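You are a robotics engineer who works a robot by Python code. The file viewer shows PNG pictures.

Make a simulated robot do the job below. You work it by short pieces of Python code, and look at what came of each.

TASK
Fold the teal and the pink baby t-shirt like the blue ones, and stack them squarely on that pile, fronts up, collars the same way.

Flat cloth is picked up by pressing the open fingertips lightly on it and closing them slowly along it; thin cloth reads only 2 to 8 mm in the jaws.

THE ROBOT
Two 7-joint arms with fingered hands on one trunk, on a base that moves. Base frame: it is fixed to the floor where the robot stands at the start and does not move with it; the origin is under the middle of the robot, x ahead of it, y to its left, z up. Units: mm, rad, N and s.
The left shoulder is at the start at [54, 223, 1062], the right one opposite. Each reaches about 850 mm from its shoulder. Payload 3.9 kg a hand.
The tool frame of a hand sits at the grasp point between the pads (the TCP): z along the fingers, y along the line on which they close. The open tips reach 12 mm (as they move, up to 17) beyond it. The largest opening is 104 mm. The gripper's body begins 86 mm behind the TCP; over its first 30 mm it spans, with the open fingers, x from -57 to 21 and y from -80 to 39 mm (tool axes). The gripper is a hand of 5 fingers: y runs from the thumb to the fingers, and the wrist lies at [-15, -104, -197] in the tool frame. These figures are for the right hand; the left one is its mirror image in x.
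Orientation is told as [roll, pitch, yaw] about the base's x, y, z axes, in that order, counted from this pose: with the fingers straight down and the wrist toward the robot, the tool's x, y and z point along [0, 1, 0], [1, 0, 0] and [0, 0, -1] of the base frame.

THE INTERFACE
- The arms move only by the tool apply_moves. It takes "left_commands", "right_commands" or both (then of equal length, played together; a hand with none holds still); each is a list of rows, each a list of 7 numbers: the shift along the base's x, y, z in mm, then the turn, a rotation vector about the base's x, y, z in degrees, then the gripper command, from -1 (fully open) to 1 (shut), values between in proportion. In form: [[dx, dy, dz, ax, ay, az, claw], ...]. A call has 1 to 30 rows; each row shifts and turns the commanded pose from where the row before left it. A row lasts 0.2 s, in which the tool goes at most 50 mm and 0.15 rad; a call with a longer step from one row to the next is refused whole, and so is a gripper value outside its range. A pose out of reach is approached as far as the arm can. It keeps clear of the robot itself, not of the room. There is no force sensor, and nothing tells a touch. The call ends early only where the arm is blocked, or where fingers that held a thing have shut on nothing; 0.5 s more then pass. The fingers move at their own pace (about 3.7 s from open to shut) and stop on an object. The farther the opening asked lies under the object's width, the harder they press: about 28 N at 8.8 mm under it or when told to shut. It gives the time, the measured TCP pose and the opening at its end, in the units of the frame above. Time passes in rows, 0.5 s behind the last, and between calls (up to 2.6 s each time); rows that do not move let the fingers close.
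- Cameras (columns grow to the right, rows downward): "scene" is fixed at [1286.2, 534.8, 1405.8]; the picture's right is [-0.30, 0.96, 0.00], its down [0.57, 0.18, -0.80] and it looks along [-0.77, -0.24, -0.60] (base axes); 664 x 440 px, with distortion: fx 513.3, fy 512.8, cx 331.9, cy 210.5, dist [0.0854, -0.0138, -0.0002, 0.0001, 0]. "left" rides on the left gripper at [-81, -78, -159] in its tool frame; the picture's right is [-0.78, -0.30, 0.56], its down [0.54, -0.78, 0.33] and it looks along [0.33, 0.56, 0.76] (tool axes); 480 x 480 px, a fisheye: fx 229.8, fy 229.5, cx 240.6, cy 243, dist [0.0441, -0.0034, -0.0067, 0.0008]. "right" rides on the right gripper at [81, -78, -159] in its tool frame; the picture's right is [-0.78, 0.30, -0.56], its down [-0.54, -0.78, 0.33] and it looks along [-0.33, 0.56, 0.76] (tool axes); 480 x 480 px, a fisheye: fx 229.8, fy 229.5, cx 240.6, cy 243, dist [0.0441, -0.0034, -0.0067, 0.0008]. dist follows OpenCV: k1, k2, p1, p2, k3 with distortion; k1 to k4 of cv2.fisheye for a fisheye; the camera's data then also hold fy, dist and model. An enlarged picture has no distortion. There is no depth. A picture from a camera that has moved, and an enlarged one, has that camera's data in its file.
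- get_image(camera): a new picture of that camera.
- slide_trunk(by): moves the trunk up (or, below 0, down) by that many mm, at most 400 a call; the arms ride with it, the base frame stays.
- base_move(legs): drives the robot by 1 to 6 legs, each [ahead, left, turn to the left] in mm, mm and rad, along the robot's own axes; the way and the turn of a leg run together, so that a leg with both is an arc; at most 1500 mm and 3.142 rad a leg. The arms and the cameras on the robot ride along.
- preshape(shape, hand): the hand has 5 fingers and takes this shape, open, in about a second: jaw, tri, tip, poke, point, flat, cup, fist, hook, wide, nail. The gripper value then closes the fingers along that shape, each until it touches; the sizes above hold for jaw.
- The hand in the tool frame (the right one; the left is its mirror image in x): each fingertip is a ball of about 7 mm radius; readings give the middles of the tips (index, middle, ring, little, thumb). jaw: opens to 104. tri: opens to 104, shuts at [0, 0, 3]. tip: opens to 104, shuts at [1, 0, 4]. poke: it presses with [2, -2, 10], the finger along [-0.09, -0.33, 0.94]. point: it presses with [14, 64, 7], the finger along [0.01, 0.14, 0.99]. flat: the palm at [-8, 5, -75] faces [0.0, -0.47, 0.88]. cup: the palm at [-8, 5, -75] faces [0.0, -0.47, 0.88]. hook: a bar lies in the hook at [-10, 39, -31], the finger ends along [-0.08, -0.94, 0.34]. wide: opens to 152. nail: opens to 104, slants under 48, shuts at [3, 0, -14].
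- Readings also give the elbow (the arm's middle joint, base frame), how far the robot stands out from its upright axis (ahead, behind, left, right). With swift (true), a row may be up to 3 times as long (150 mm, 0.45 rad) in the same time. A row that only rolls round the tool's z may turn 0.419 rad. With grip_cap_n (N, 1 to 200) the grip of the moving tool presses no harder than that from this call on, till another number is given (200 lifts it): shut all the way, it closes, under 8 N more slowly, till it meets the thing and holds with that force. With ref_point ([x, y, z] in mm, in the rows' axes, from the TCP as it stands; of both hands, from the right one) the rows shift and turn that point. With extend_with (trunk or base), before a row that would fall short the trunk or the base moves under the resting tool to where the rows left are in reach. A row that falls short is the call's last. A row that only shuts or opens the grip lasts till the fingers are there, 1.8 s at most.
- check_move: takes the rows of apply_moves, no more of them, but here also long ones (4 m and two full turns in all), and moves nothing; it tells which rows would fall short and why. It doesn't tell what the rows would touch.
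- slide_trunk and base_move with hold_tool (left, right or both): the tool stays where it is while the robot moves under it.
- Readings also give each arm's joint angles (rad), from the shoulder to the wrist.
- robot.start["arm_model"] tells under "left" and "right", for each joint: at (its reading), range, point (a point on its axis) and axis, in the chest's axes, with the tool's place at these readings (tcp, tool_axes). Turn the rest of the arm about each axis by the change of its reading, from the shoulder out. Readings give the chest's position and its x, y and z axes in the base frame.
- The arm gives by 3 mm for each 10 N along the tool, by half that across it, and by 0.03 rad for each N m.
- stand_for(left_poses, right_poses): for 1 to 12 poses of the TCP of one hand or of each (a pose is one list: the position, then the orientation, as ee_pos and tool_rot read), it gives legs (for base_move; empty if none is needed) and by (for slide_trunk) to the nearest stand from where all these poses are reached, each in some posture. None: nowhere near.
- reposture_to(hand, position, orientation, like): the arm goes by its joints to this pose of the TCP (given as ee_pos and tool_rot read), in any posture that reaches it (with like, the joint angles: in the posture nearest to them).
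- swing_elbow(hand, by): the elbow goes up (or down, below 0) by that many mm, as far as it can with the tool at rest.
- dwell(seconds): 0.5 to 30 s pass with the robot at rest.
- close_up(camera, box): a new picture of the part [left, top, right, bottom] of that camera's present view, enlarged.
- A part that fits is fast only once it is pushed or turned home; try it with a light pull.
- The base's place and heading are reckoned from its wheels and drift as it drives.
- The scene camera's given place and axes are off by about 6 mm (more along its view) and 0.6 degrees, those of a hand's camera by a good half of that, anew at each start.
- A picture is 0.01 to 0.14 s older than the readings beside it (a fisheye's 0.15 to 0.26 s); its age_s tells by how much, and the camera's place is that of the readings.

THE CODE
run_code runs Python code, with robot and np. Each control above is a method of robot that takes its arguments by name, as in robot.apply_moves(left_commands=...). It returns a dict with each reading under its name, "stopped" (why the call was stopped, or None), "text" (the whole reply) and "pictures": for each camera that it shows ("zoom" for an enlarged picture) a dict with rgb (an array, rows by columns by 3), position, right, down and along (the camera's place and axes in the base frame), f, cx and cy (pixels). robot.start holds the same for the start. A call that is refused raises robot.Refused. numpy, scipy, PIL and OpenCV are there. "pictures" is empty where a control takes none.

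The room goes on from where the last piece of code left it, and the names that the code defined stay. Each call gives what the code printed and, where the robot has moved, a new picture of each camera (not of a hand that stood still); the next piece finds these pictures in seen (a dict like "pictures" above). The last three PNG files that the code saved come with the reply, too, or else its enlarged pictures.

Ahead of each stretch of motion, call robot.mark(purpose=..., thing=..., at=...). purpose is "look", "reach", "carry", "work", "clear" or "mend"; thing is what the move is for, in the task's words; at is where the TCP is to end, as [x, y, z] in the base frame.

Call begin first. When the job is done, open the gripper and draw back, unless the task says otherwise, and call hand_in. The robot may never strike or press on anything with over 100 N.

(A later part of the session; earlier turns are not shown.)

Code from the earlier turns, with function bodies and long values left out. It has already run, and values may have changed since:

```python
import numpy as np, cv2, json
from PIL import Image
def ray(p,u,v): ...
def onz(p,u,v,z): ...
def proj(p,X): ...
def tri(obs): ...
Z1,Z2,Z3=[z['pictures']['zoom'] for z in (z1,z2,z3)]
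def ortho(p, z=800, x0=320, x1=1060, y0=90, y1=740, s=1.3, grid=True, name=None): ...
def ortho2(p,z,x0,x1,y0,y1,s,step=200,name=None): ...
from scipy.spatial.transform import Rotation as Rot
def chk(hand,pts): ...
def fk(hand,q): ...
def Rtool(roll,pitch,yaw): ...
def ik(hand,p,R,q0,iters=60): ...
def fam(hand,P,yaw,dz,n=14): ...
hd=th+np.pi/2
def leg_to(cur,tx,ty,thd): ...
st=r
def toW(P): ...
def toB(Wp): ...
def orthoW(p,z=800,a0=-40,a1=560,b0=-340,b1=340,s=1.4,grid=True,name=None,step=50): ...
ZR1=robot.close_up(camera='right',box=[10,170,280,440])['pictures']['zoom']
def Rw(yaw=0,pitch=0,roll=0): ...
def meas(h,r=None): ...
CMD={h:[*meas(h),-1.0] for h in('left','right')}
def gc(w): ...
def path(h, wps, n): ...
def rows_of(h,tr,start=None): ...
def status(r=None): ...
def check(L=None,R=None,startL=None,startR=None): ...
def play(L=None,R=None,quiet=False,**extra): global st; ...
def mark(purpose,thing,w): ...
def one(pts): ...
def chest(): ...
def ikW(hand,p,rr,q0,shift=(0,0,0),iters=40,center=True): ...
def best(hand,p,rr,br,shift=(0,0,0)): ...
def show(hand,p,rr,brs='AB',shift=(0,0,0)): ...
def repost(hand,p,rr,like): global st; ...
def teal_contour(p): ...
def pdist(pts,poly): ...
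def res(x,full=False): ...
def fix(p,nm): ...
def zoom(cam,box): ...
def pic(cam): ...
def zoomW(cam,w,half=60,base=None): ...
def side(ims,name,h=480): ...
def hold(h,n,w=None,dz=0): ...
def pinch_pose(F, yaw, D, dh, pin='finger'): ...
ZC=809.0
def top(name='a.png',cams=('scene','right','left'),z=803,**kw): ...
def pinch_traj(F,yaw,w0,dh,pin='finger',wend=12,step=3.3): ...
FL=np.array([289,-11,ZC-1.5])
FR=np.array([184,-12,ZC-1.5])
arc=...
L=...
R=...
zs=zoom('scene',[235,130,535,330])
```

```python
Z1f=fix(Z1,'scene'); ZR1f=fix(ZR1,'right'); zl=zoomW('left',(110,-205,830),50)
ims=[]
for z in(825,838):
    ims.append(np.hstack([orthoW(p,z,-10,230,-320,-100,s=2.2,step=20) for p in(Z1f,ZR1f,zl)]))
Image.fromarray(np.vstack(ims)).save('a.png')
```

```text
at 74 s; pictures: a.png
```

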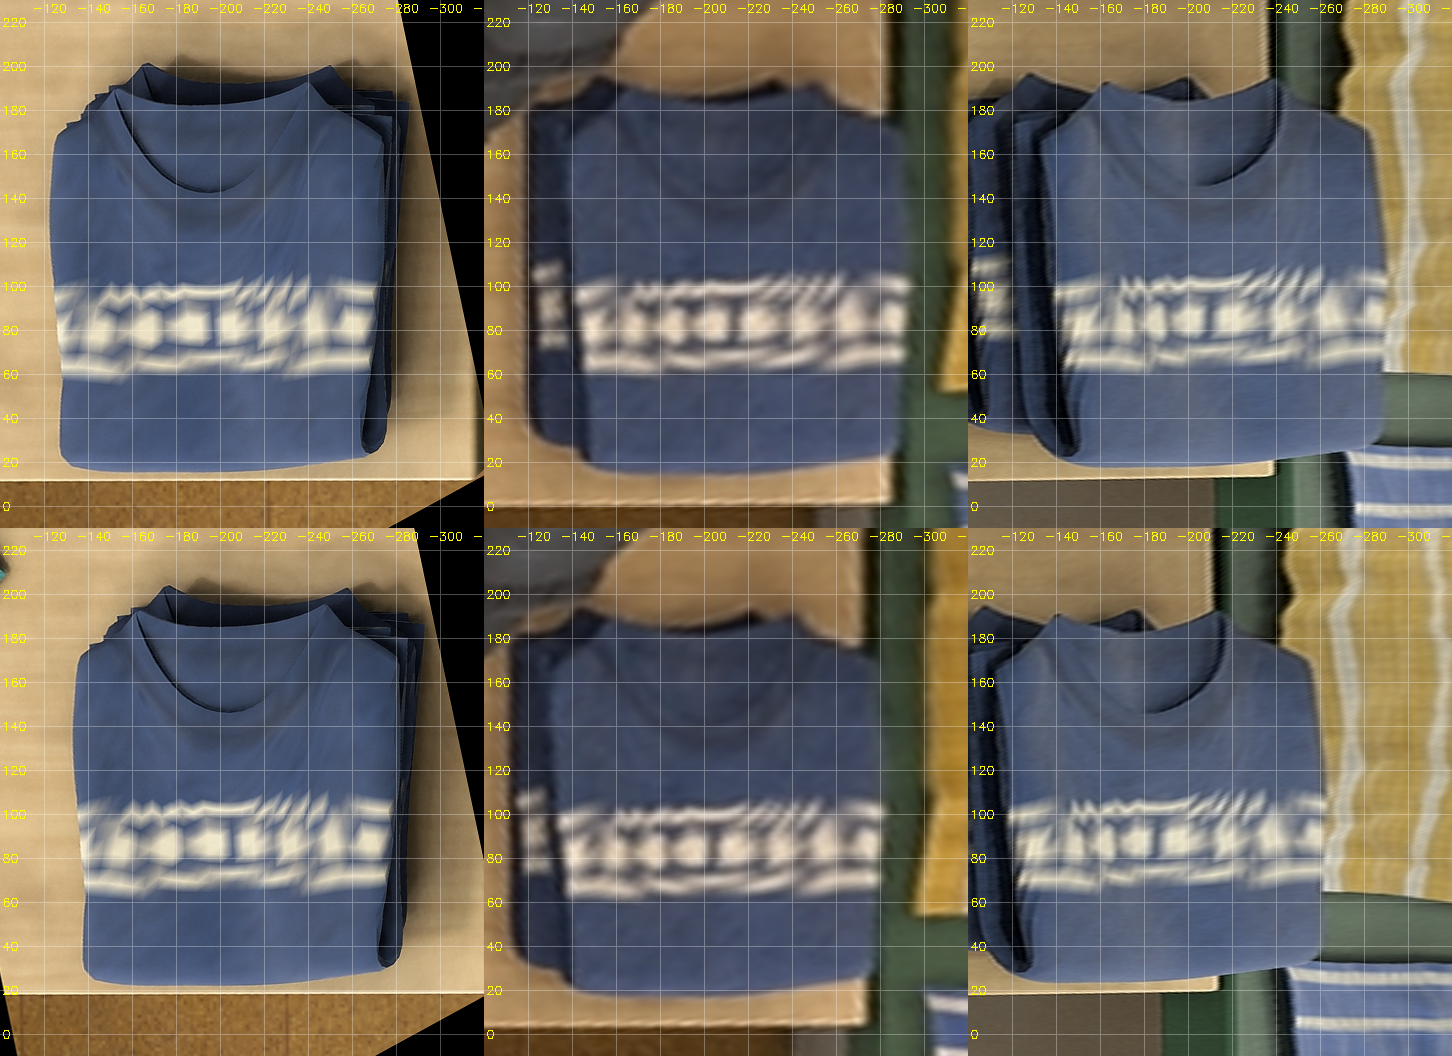

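```python
FR=np.array([236,165,ZC-1.5+9])
PR,RR_=pinch_pose(FR,92,72,9,'finger')
R=path('right',[(0.55,PR+[0,2,42],RR_,58),(1,PR,RR_,58)],9); R+=[R[-1]]
R2=pinch_traj(FR,92,58,9,'finger',wend=18)
mark('reach','folded teal t-shirt, fold end',PR)
if check(R=R+R2): play(R=R,grip_cap_n=15)
print(st['right_fingertips'])
side([zoomW('right',PR,70),zoomW('left',PR,50)],'a.png')
```

```text
['every row is in reach']
["right joints allow a turn about the tool's z of: [3.316, -1.222]"]
left W [260.1 320.8 965.1] ypr [-55.1  -0.    0.1] err [0.1 0.8 0.1] w 42.8 elb [ -49.  567. 1143.] q [ 1.22  1.06 -1.18  1.71  1.64 -1.05 -0.42]
right W [238.  129.2 816.9] ypr [92.1 -7.8  0.2] err [0.7 0.4 1.2] w 57.8 elb [  69. -235. 1046.] q [ 1.08  0.3  -1.38  1.26  1.69 -0.87 -0.91]
t 76.3 stopped None
[[6.0, 35.4, 4.0], [-11.1, 37.9, 4.0], [-27.9, 37.0, 0.2], [-42.9, 39.2, -12.3], [0.5, -38.6, 2.9]]
at 77 s; pictures: scene, right, a.png
```

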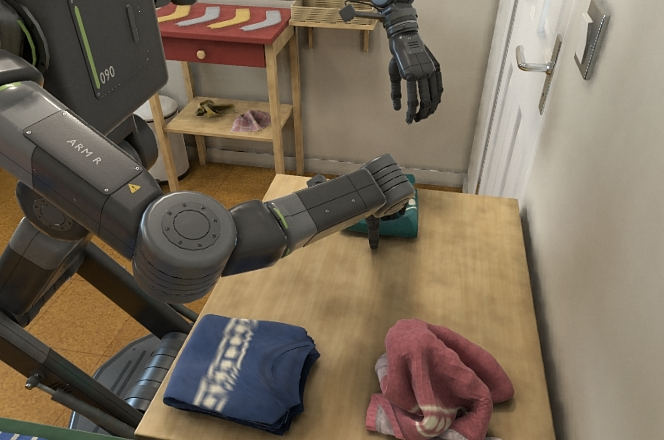

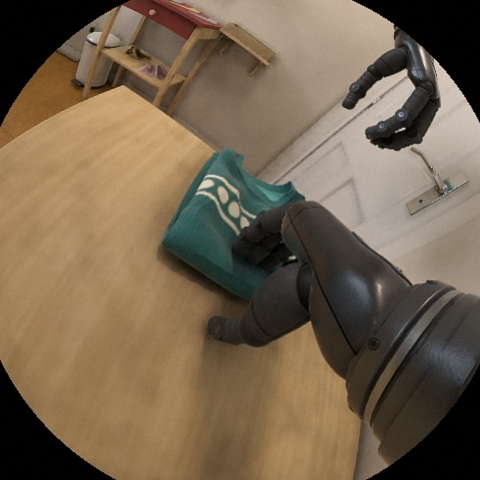

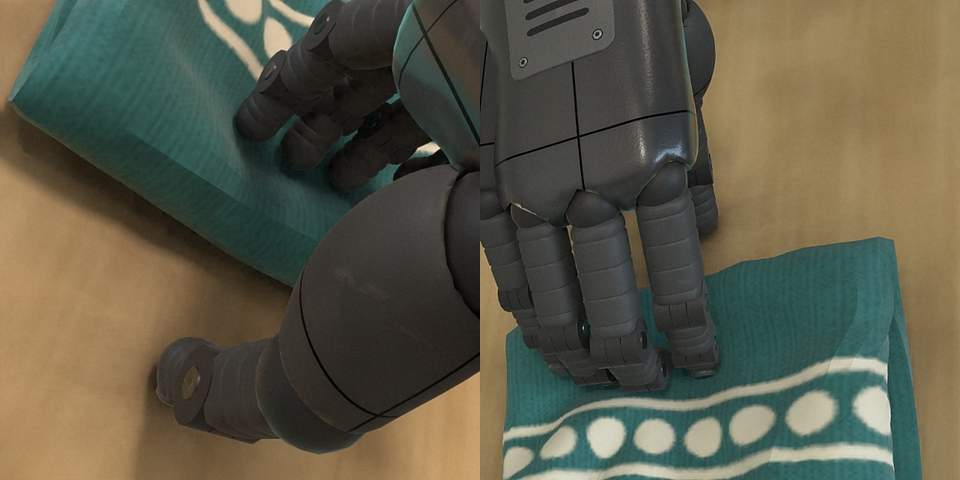

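```python
mark('work','folded teal t-shirt, pinch fold end',R2[-1][0])
play(R=R2,grip_cap_n=15)
print(st['right_fingertips'])
side([zoomW('right',R2[-1][0],80),zoomW('left',R2[-1][0]+[0,30,0],65)],'a.png')
```

```text
["right joints allow a turn about the tool's z of: [0.349, -1.047]"]
left W [260.3 320.8 964.9] ypr [-55.1  -0.    0.1] err [ 0.3  0.8 -0.1] w 42.8 elb [ -49.  567. 1143.] q [ 1.22  1.06 -1.18  1.71  1.64 -1.05 -0.42]
right W [237.1 151.5 815.9] ypr [ 92.1 -17.5   0.3] err [ 0.6 -0.   0.3] w 12.7 elb [  54. -228. 1020.] q [ 0.97  0.28 -1.27  1.21  1.8  -0.84 -1.1 ]
t 80.8 stopped None
[[5.9, 13.1, 3.4], [-10.7, 12.2, 2.6], [-28.6, 9.8, 0.6], [-43.3, 11.7, -11.9], [1.5, -1.8, -0.9]]
at 81 s; pictures: scene, right, a.png
```

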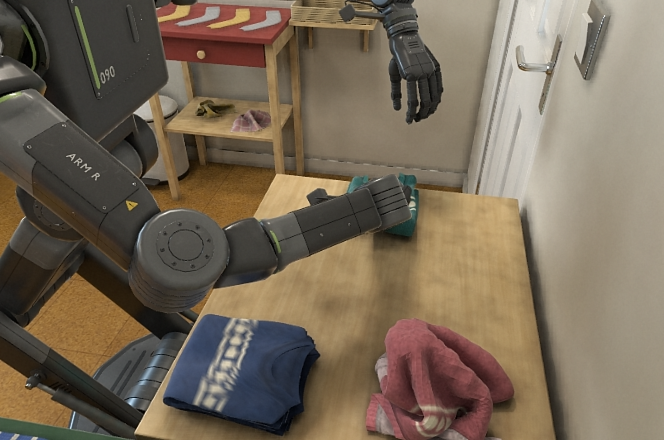

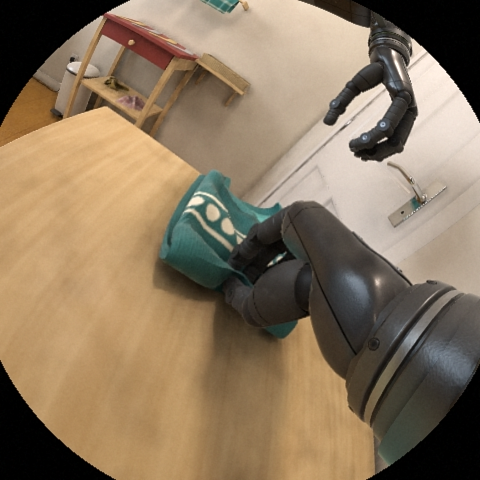

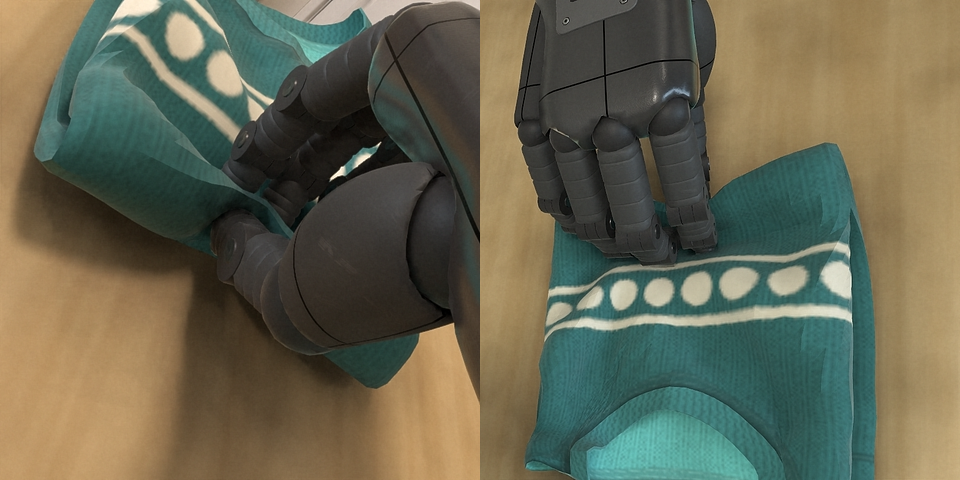

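```python
for sh in((-8,0,70),(-110,0,0),(-80,0,70),(-8,90,70)):
    print(sh)
    for p,rr in[((200,30,990),(55,-30)),((150,-150,1010),(15,-35)),((130,-204,990),(0,-40)),((100,-204,930),(0,-40)),((50,-204,850),(0,-35)),((0,-204,850),(0,-35)),((0,-204,900),(0,-30))]: show('right',p,rr,'A',np.array(sh))
```

```text
(-8, 0, 70)
right (200, 30, 990) (55, -30) A (0.46, array([ 0.8 ,  0.87, -1.16,  2.06,  0.75, -0.44,  0.31]), array([ -52., -393., 1113.]))
right (150, -150, 1010) (15, -35) A (0.04, array([ 0.03,  1.28, -0.65,  2.47, -0.38, -0.79,  1.44]), array([-199., -468., 1164.]))
right (130, -204, 990) (0, -40) A (0.05, array([-0.14,  1.31, -0.71,  2.46, -0.77, -1.07,  1.76]), array([-216., -470., 1170.]))
right (100, -204, 930) (0, -40) A (0.18, array([-0.22,  1.23, -0.85,  2.33, -1.03, -1.08,  1.9 ]), array([-231., -461., 1147.]))
right (50, -204, 850) (0, -35) A (0.35, array([-0.26,  1.15, -0.99,  2.17, -1.18, -1.09,  2.02]), array([-247., -449., 1123.]))
right (0, -204, 850) (0, -35) A (0.32, array([-0.3 ,  1.19, -1.13,  2.19, -1.31, -1.23,  2.09]), array([-251., -455., 1135.]))
right (0, -204, 900) (0, -30) A (0.09, array([-0.23,  1.34, -1.18,  2.42, -1.12, -1.26,  1.99]), array([-230., -473., 1179.]))
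(-110, 0, 0)
right (200, 30, 990) (55, -30) A (0.76, array([ 1.07,  0.74, -1.15,  1.75,  1.28, -0.52, -0.07]), array([ -93., -362., 1080.]))
right (150, -150, 1010) (15, -35) A (0.24, array([ 0.5 ,  1.11, -0.65,  2.28,  0.24, -0.82,  1.  ]), array([-232., -445., 1069.]))
right (130, -204, 990) (0, -40) A (0.16, array([ 0.2 ,  1.13, -0.52,  2.35, -0.18, -0.97,  1.29]), array([-274., -449., 1056.]))
right (100, -204, 930) (0, -40) A (0.19, array([-0.  ,  1.12, -0.55,  2.32, -0.48, -0.91,  1.47]), array([-304., -447., 1046.]))
right (50, -204, 850) (0, -35) A (0.26, array([-0.13,  1.12, -0.7 ,  2.25, -0.72, -0.91,  1.67]), array([-325., -447., 1046.]))
right (0, -204, 850) (0, -35) A (0.17, array([-0.18,  1.24, -0.84,  2.34, -0.88, -1.05,  1.83]), array([-329., -462., 1078.]))
right (0, -204, 900) (0, -30) A None
(-80, 0, 70)
right (200, 30, 990) (55, -30) A (0.72, array([ 0.98,  0.78, -1.27,  1.79,  1.11, -0.35,  0.02]), array([ -83., -371., 1132.]))
right (150, -150, 1010) (15, -35) A (0.24, array([ 0.24,  1.11, -0.65,  2.27, -0.09, -0.71,  1.17]), array([-237., -444., 1119.]))
right (130, -204, 990) (0, -40) A (0.22, array([-0.01,  1.1 , -0.56,  2.3 , -0.52, -0.9 ,  1.49]), array([-276., -444., 1111.]))
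right (100, -204, 930) (0, -40) A (0.31, array([-0.14,  1.06, -0.64,  2.21, -0.81, -0.87,  1.69]), array([-298., -438., 1099.]))
right (50, -204, 850) (0, -35) A (0.43, array([-0.21,  1.03, -0.78,  2.08, -1.  , -0.88,  1.86]), array([-315., -431., 1091.]))
right (0, -204, 850) (0, -35) A (0.37, array([-0.25,  1.12, -0.92,  2.15, -1.13, -1.03,  1.98]), array([-318., -445., 1115.]))
right (0, -204, 900) (0, -30) A (0.15, array([-0.18,  1.27, -0.93,  2.36, -0.87, -1.08,  1.85]), array([-297., -466., 1157.]))
(-8, 90, 70)
right (200, 30, 990) (55, -30) A (0.48, array([ 0.98,  1.14, -1.39,  2.03,  1.36, -0.18, -0.2 ]), array([ -87., -356., 1184.]))
right (150, -150, 1010) (15, -35) A (0.17, array([ 0.26,  1.67, -0.99,  2.35, -0.82, -0.62,  2.15]), array([-208., -395., 1288.]))
right (130, -204, 990) (0, -40) A (0.18, array([ 0.14,  1.66, -1.09,  2.33, -0.95, -1.  ,  2.29]), array([-207., -395., 1283.]))
right (100, -204, 930) (0, -40) A (0.3, array([-0.11,  1.53, -1.02,  2.22, -1.14, -1.08,  2.35]), array([-208., -394., 1239.]))
right (50, -204, 850) (0, -35) A (0.45, array([-0.24,  1.39, -1.04,  2.06, -1.26, -1.08,  2.39]), array([-225., -386., 1192.]))
right (0, -204, 850) (0, -35) A (0.43, array([-0.24,  1.42, -1.22,  2.08, -1.35, -1.24,  2.44]), array([-226., -388., 1201.]))
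right (0, -204, 900) (0, -30) A (0.21, array([-0.07,  1.61, -1.37,  2.3 , -1.22, -1.2 ,  2.39]), array([-211., -396., 1264.]))
at 81 s; pictures: none, as the robot has not moved
```

```python
def resync():
    for h in('left','right'): CMD[h][0],CMD[h][1]=meas(h)
R=path('right',[(0.3,(236,143,850),(90,-24),None),(1,(222,70,935),(66,-36),None)],12)
mark('carry','folded teal t-shirt',(50,-204,850))
if check(R=R):
    play(R=R)
    side([zoomW('right',R[-1][0]+[20,40,-50],110),zoomW('left',R[-1][0]+[20,40,-50],75)],'a.png')
```

```text
['every row is in reach']
["right joints allow a turn about the tool's z of: [0.0, 0.0]"]
left W [260.2 320.3 965. ] ypr [-55.1  -0.    0.1] err [0.2 0.3 0. ] w 42.8 elb [ -49.  567. 1142.] q [ 1.22  1.06 -1.18  1.71  1.65 -1.05 -0.42]
right W [222.8  69.4 934. ] ypr [ 65.9 -36.2   0.2] err [ 0.8 -0.6 -1. ] w 7.8 elb [ -15. -372. 1047.] q [ 0.9   0.78 -1.23  1.89  1.46 -0.3  -0.41]
t 83.9 stopped None
at 84 s; pictures: scene, right, a.png
```

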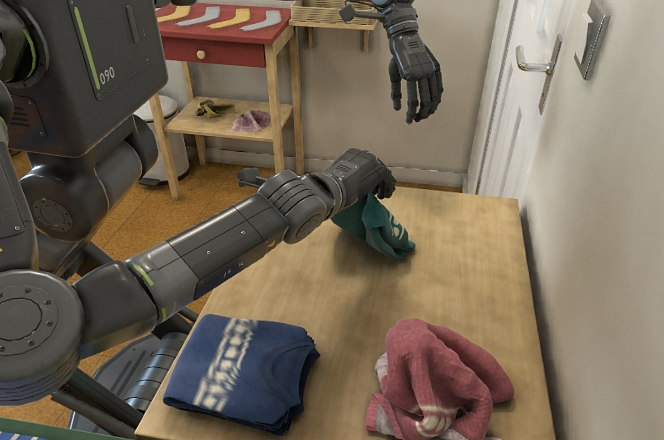

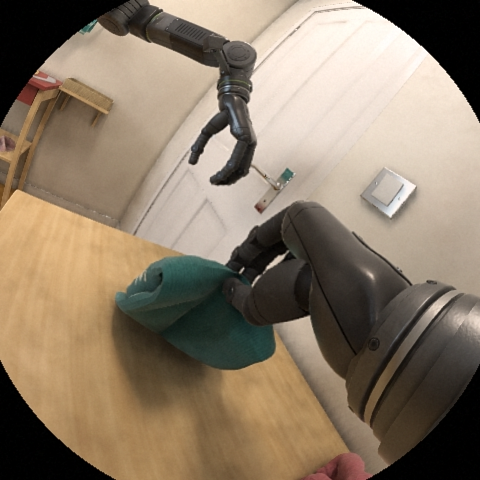

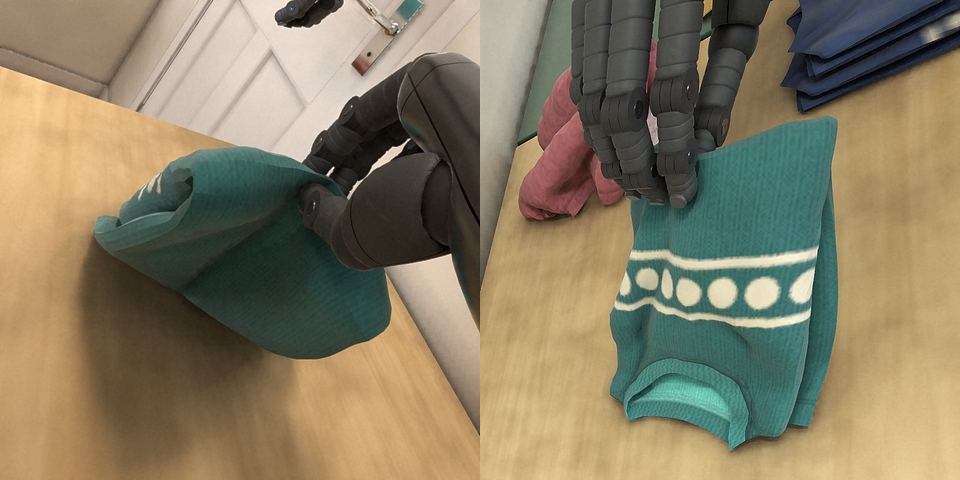

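```python
r=robot.slide_trunk(by=70); st=r; print([x for x in r['text'].split('\n') if not x.startswith(('left_','right_'))]); resync(); status()
side([zoomW('right',CMD['right'][0]+[20,40,-50],110),zoomW('left',CMD['right'][0]+[20,40,-50],75),zoomW('scene',CMD['right'][0]+[20,40,-50],60)],'a.png')
```

```text
['clock: 86.0', 'trunk travel left (down, up): [-385.0, 7.0]', 'robot x, y, heading: [669.6, -68.7, 1.677]', 'stands out: [560.0, 300.0, 560.0, 500.0]', 'chest position: [671.0, -98.7, 1270.9]', 'chest axes: [[-0.1083, 0.9941, -0.0017], [-0.9941, -0.1083, -0.0007], [-0.0009, 0.0017, 1.0]]']
left W [ 260.4  320.5 1033.9] ypr [-55.1   0.1   0. ] err [0. 0. 0.] w 42.8 elb [ -51.  545. 1155.] q [ 0.91  0.93 -0.75  1.68  1.48 -1.26 -0.44]
right W [ 223.1   69.6 1003.8] ypr [ 66.1 -36.1   0.2] err [0. 0. 0.] w 7.8 elb [ -41. -351. 1074.] q [ 0.68  0.69 -0.95  1.86  1.43 -0.49 -0.51]
t 86.0 stopped None
at 88 s; pictures: scene, right, left, a.png
```

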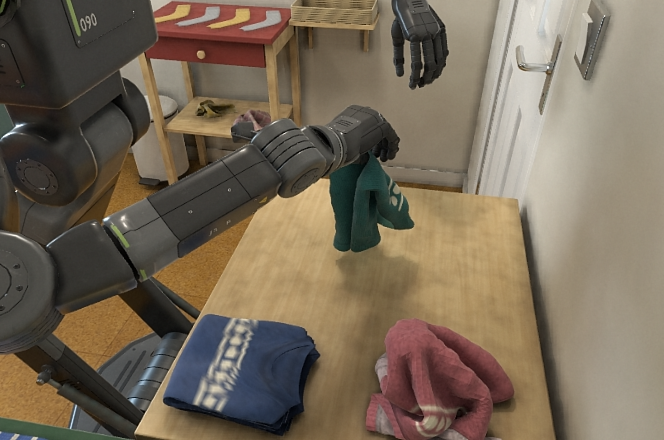

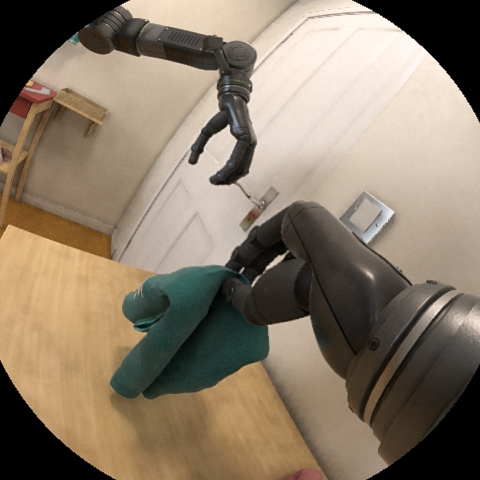

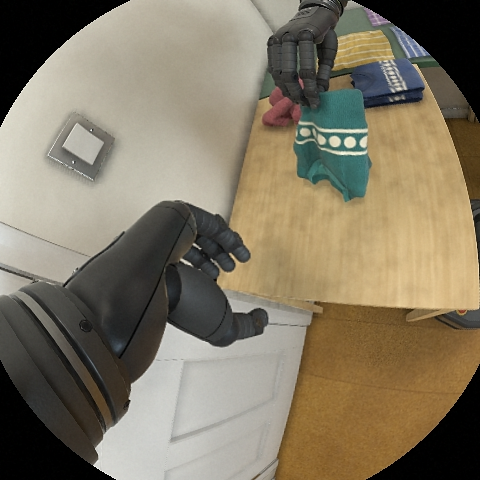

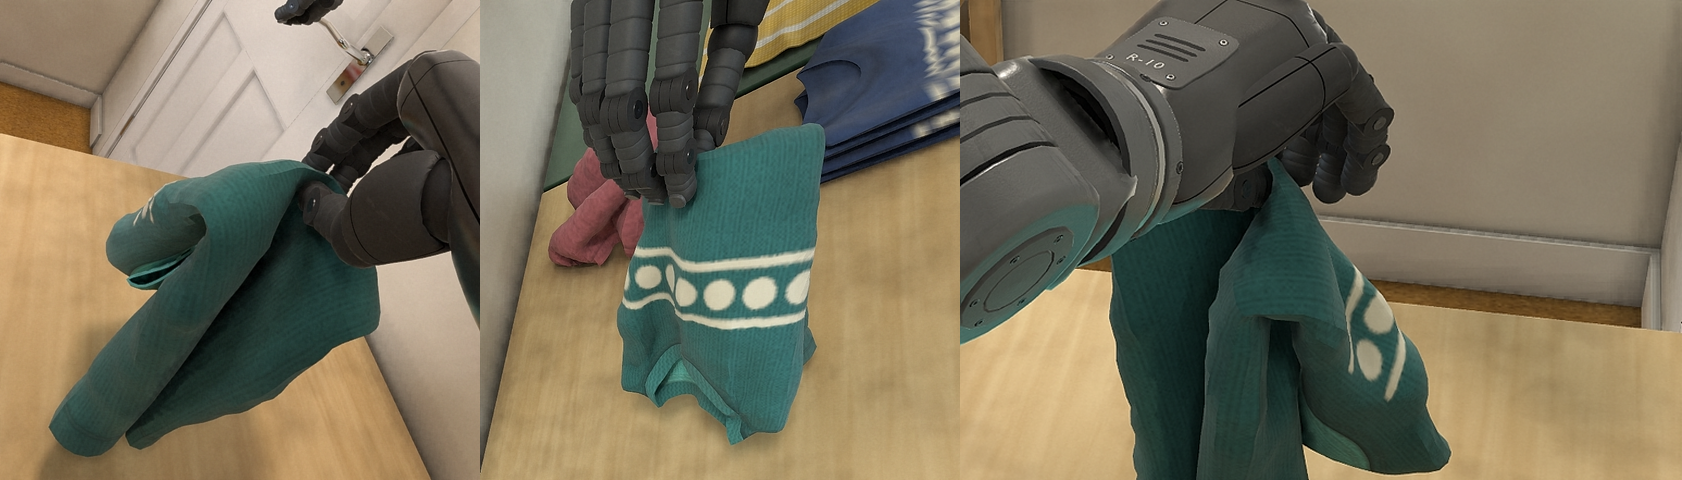

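```python
c=CMD['right'][0]
side([zoom('scene',[290,130,450,280])],'a.png',800)
side([zoom('right',[90,240,290,420]),zoom('left',[270,70,400,215])],'b.png',700)
print(st['right_fingertips'])
```

```text
[[5.1, 11.8, 4.1], [-10.7, 10.3, 2.8], [-28.3, 7.5, 0.2], [-41.8, 8.5, -11.8], [1.2, -2.6, -0.3]]
at 89 s; pictures: a.png, b.png
```

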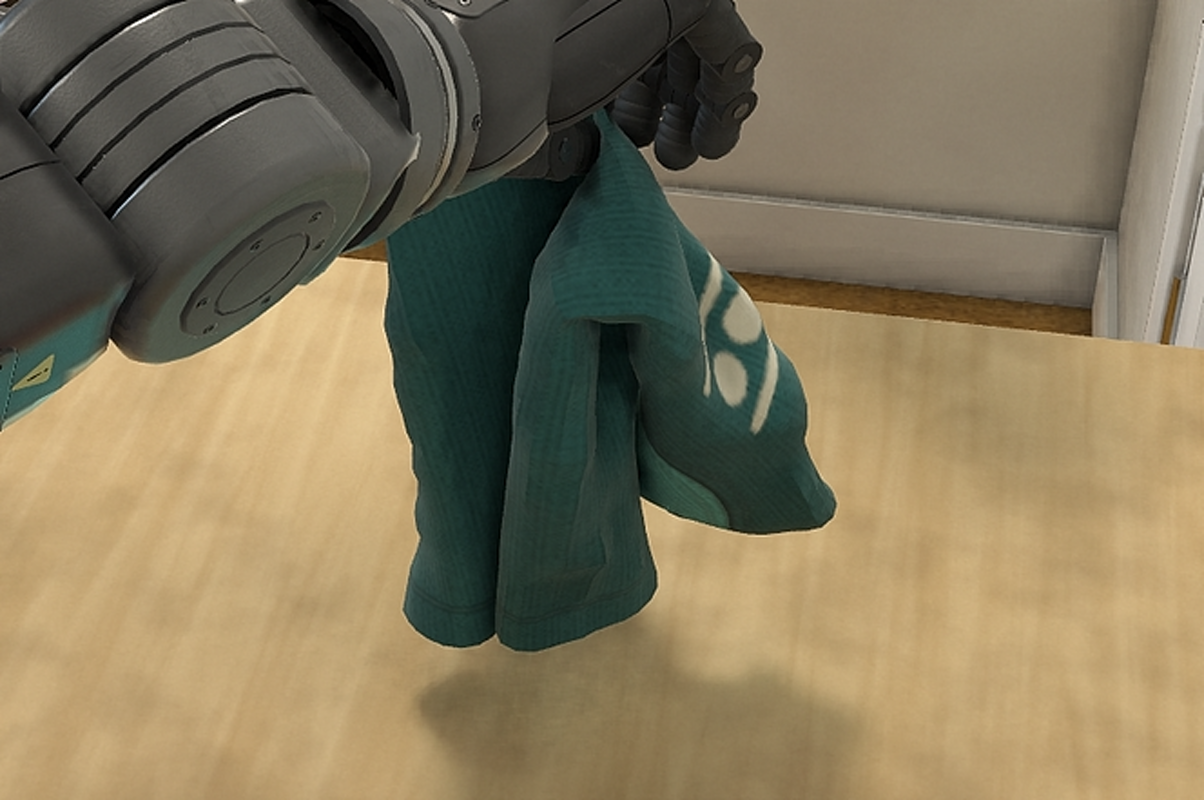

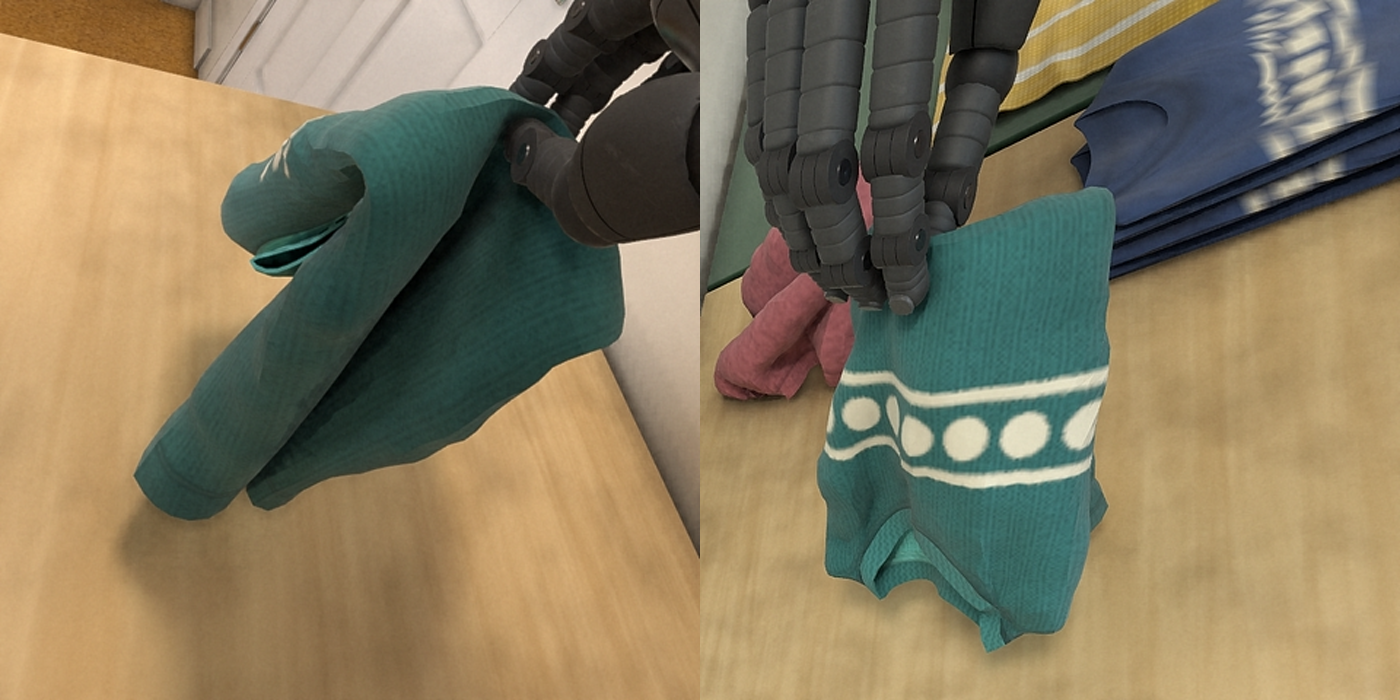

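```python
ps=pic('scene'); pr=pic('right')
print(toW(tri([(ps,343,251),(pr,128,398)])[0]), toW(tri([(ps,360,251),(pr,148,398)])[0]))
R=path('right',[(0.38,(350,20,1000),(8,-38),None),(0.48,(352,18,975),(0,-38),None),(0.64,(280,18,935),(0,-38),None),(0.78,(200,18,878),(0,-38),None),(0.9,(145,18,836),(0,-38),None),(1,(112,18,820),(0,-38),None)],30)
mark('mend','folded teal t-shirt, lay flat collar away',R[-1][0])
if check(R=R):
    play(R=R)
    side([zoomW('right',(180,18,820),110),zoomW('left',(200,18,820),75),zoomW('scene',(200,18,820),60)],'a.png')
```

```text
[191.10298682  38.91496016 831.2       ] [217.62131707  39.76240395 832.7       ]
['every row is in reach']
["right joints allow a turn about the tool's z of: [0.349, -5.411]"]
left W [ 259.2  321.1 1035. ] ypr [-55.1  -0.    0.1] err [-1.1  0.6  1.1] w 42.8 elb [ -50.  545. 1156.] q [ 0.91  0.93 -0.75  1.68  1.48 -1.26 -0.44]
right W [110.7  18.2 821.1] ypr [ -0.1 -37.9  -0.3] err [-1.3  0.2  1.1] w 5.1 elb [-261. -245.  958.] q [-0.18  0.32 -0.93  1.85 -1.27 -0.98  1.49]
t 95.6 stopped None
at 98 s; pictures: scene, right, a.png
```

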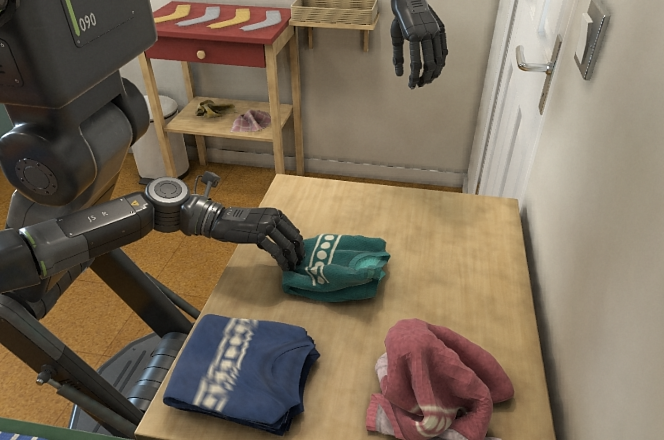

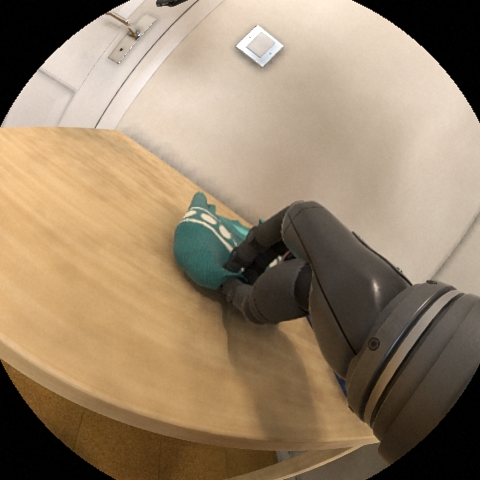

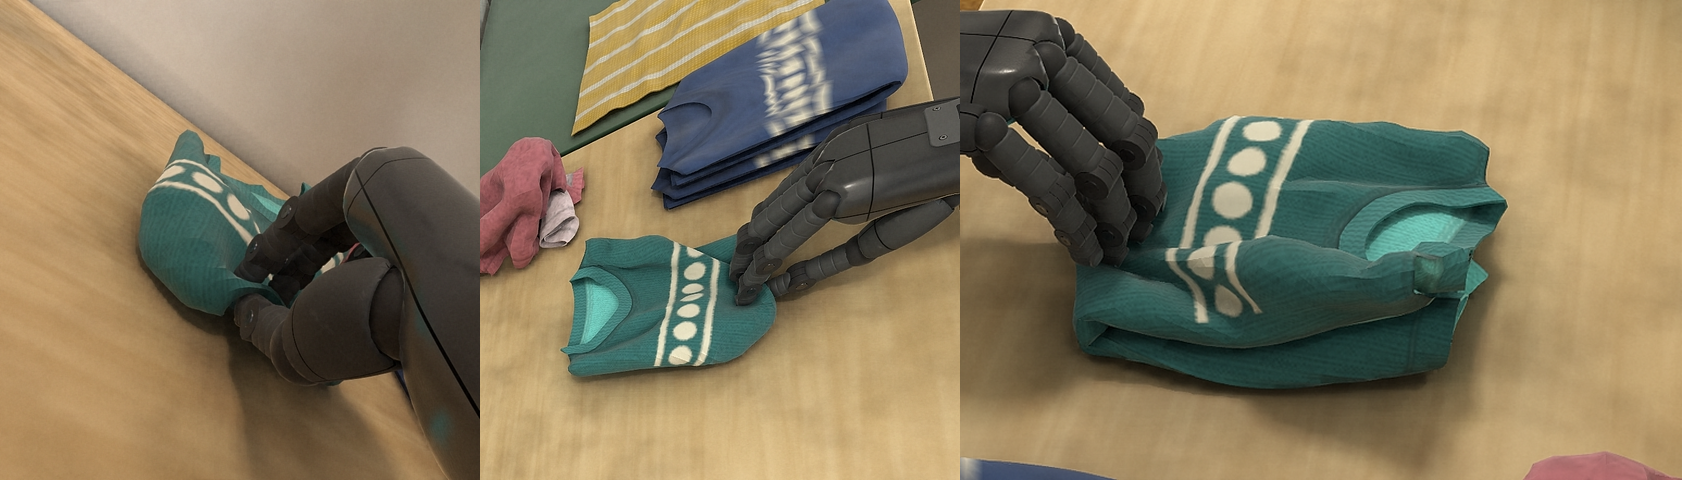

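```python
R=path('right',[(0.35,(104,18,828),(0,-36),30),(0.6,(92,10,856),(4,-26),38),(1,(120,-40,935),(30,-8),44)],15)
mark('clear','folded teal t-shirt',R[-1][0])
if check(R=R):
    play(R=R)
    side([zoomW('right',(200,18,820),100),zoomW('left',(200,18,820),55),zoomW('scene',(200,18,820),45)],'a.png',520)
    top('b.png',z=818,a0=60,a1=340,b0=-100,b1=140,s=2.2,step=20)
```

```text
['every row is in reach']
["right joints allow a turn about the tool's z of: [1.396, -4.712]"]
left W [ 260.1  320.4 1034.9] ypr [-55.1  -0.    0.1] err [-0.3 -0.1  1. ] w 42.8 elb [ -50.  545. 1156.] q [ 0.91  0.93 -0.75  1.68  1.48 -1.26 -0.44]
right W [119.1 -40.2 936.9] ypr [30.1 -8.  -0.1] err [-0.9 -0.2  1.9] w 44.3 elb [-136. -369. 1033.] q [ 0.26  0.74 -0.74  2.36  0.36 -1.23  0.56]
t 102.4 stopped None
at 102 s; pictures: scene, right, a.png, b.png
```

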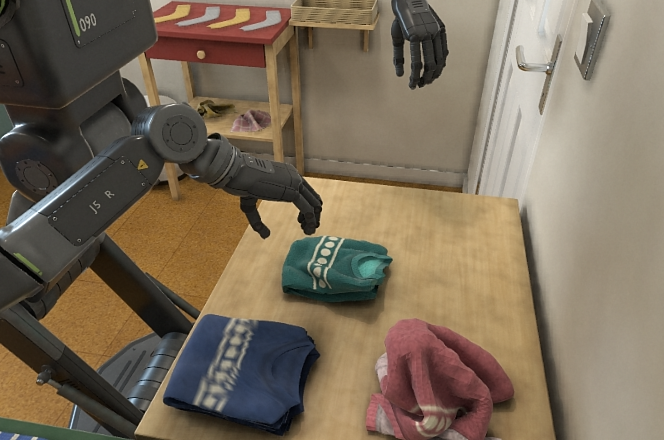

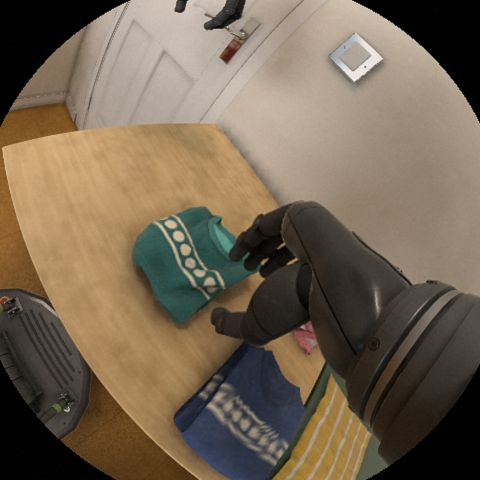

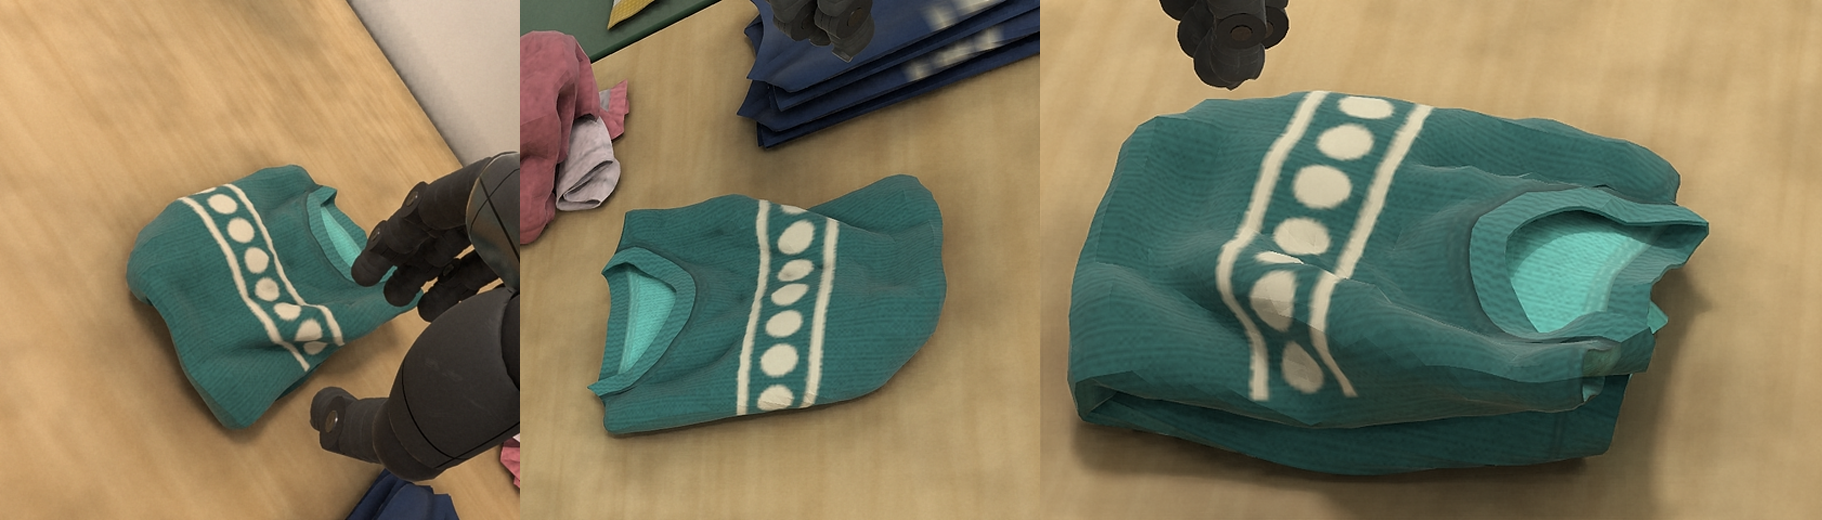

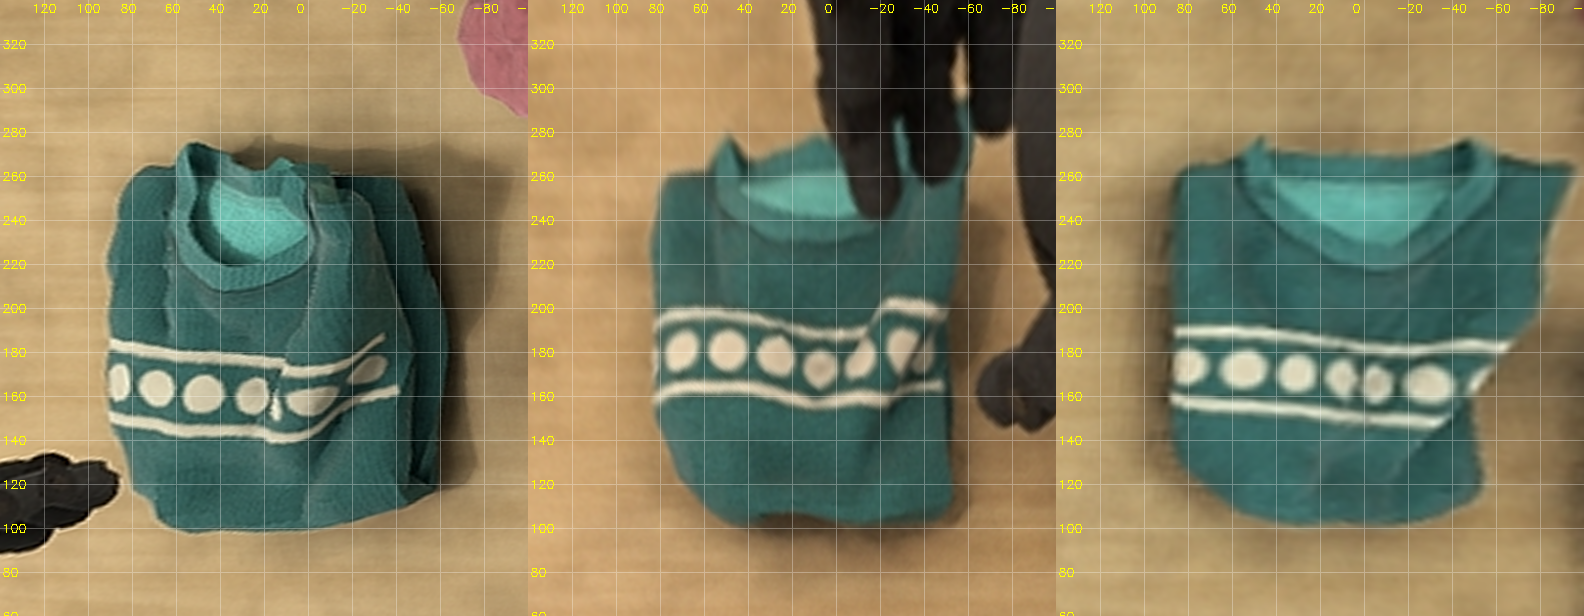

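```python
def base_W():
    x,y,h=st['robot x, y, heading']; w=toW([x,y,0]); return w[0],w[1],np.degrees(h-hd)
def rel(p,rr,stand):
    # pose as it would be for the present stand, if the robot stood at stand=(a,b,yaw,dz)
    a0,b0,h0=base_W(); a,b,h,dz=stand; Rz=Rw(h0-h); rr=rr if isinstance(rr,Rot) else Rw(*rr)
    return Rz.apply(np.array(p,float)-[a,b,dz])+[a0,b0,0], Rz*rr
def margin(hand,p,rr,stand):
    q,R=rel(p,rr,stand); b=best(hand,q,R,'A'); return None if b is None else round(b[2],2)
print(base_W())
keys={'pick':[('left',(125,60,812),(-40,-10)),('right',(125,-35,812),(40,-10))],
 'up':[('left',(180,65,1000),(-40,-10)),('right',(180,-45,1000),(40,-10))],
 'over':[('left',(190,-150,1010),(-40,-10)),('right',(190,-258,1010),(40,-10))],
 'mid':[('left',(110,-150,930),(-40,-15)),('right',(110,-258,930),(40,-15))],
 'down':[('left',(40,-150,850),(-40,-20)),('right',(40,-258,850),(40,-20))],
 'heap':[('right',(400,-200,860),(0,0)),('left',(380,-150,860),(-45,0))]}
for stand in[(-227,65,0,0),(-260,-40,0,0),(-270,-90,0,0),(-300,-90,0,0),(-260,-20,-15,0),(-270,-130,0,0)]:
    print(stand,{k:[margin(h,p,rr,stand) for h,p,rr in v] for k,v in keys.items()})
```

```text
(np.float64(-226.89434704892804), np.float64(64.92416765271724), np.float64(0.3350222434390599))
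(-227, 65, 0, 0) {'pick': [0.61, 0.52], 'up': [0.38, 0.3], 'over': [0.35, 0.54], 'mid': [0.37, None], 'down': [0.41, 0.02], 'heap': [1.03, None]}
(-260, -40, 0, 0) {'pick': [0.62, 0.69], 'up': [0.42, 0.49], 'over': [0.67, 0.49], 'mid': [0.55, 0.33], 'down': [0.57, 0.38], 'heap': [0.73, None]}
(-270, -90, 0, 0) {'pick': [0.65, 0.8], 'up': [0.46, 0.6], 'over': [0.66, 0.49], 'mid': [0.47, 0.32], 'down': [0.49, 0.36], 'heap': [0.58, None]}
(-300, -90, 0, 0) {'pick': [0.74, 0.78], 'up': [0.57, 0.71], 'over': [0.77, 0.6], 'mid': [0.56, 0.41], 'down': [0.55, 0.42], 'heap': [0.13, None]}
(-260, -20, -15, 0) {'pick': [0.47, 0.77], 'up': [0.22, 0.68], 'over': [0.57, 0.74], 'mid': [0.43, 0.54], 'down': [0.5, 0.55], 'heap': [None, 0.5]}
(-270, -130, 0, 0) {'pick': [0.67, 0.69], 'up': [0.48, 0.68], 'over': [0.59, 0.48], 'mid': [0.4, 0.3], 'down': [0.42, 0.34], 'heap': [0.47, None]}
at 102 s; pictures: none, as the robot has not moved
```

```python
def go_base(a,b,yaw=0,**kw):
    global st
    t=toB([a,b,0]); leg=leg_to(st['robot x, y, heading'],t[0],t[1],hd+np.radians(yaw))
    if abs(leg[2])<0.012: leg=leg_to(st['robot x, y, heading'],t[0],t[1],st['robot x, y, heading'][2])
    r=robot.base_move(legs=[leg],**kw); st=r; print([x for x in r['text'].split('\n') if not x.startswith(('left_','right_'))],r['stopped']); resync(); print('base',np.round(base_W(),1))
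mark('reach','folded teal t-shirt, fold corners',(125,-35,812))
go_base(-250,-40)
L=path('left',[(1,(140,100,900),(-42,0),52)],9); R=path('right',[(1,(120,-60,900),(42,0),52)],9)
if check(L,R): play(L,R)
side([zoomW('left',(170,40,815),80),zoomW('right',(170,0,815),80)],'a.png',700)
top('b.png',z=815,a0=60,a1=340,b0=-100,b1=140,s=2.2,step=20)
```

```text
['clock: 104.3', 'trunk travel left (down, up): [-385.0, 6.0]', 'robot x, y, heading: [774.7, -79.1, 1.677]', 'stands out: [560.0, 310.0, 560.0, 510.0]', 'chest position: [777.3, -110.8, 1270.7]', 'chest axes: [[-0.1082, 0.9941, -0.0011], [-0.9941, -0.1082, -0.0007], [-0.0008, 0.001, 1.0]]'] None
base [-247.8  -38.6    0.3]
['every row is in reach']
["left joints allow a turn about the tool's z of: [3.491, -1.396]", "right joints allow a turn about the tool's z of: [1.396, -3.665]"]
left W [139.4  99.5 899.9] ypr [-41.7  -0.1  -0.2] err [-0.6 -0.5 -0.1] w 50.7 elb [-116.  417. 1077.] q [ 0.52  0.83 -0.9   2.06  0.77 -1.05  0.26]
right W [120.1 -59.8 899.7] ypr [41.9  0.   0.2] err [ 0.1  0.2 -0.3] w 51.3 elb [ -91. -394. 1011.] q [ 0.47  0.47 -0.92  2.06  0.48 -1.31  0.36]
t 106.6 stopped None
at 107 s; pictures: scene, right, left, a.png, b.png
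```

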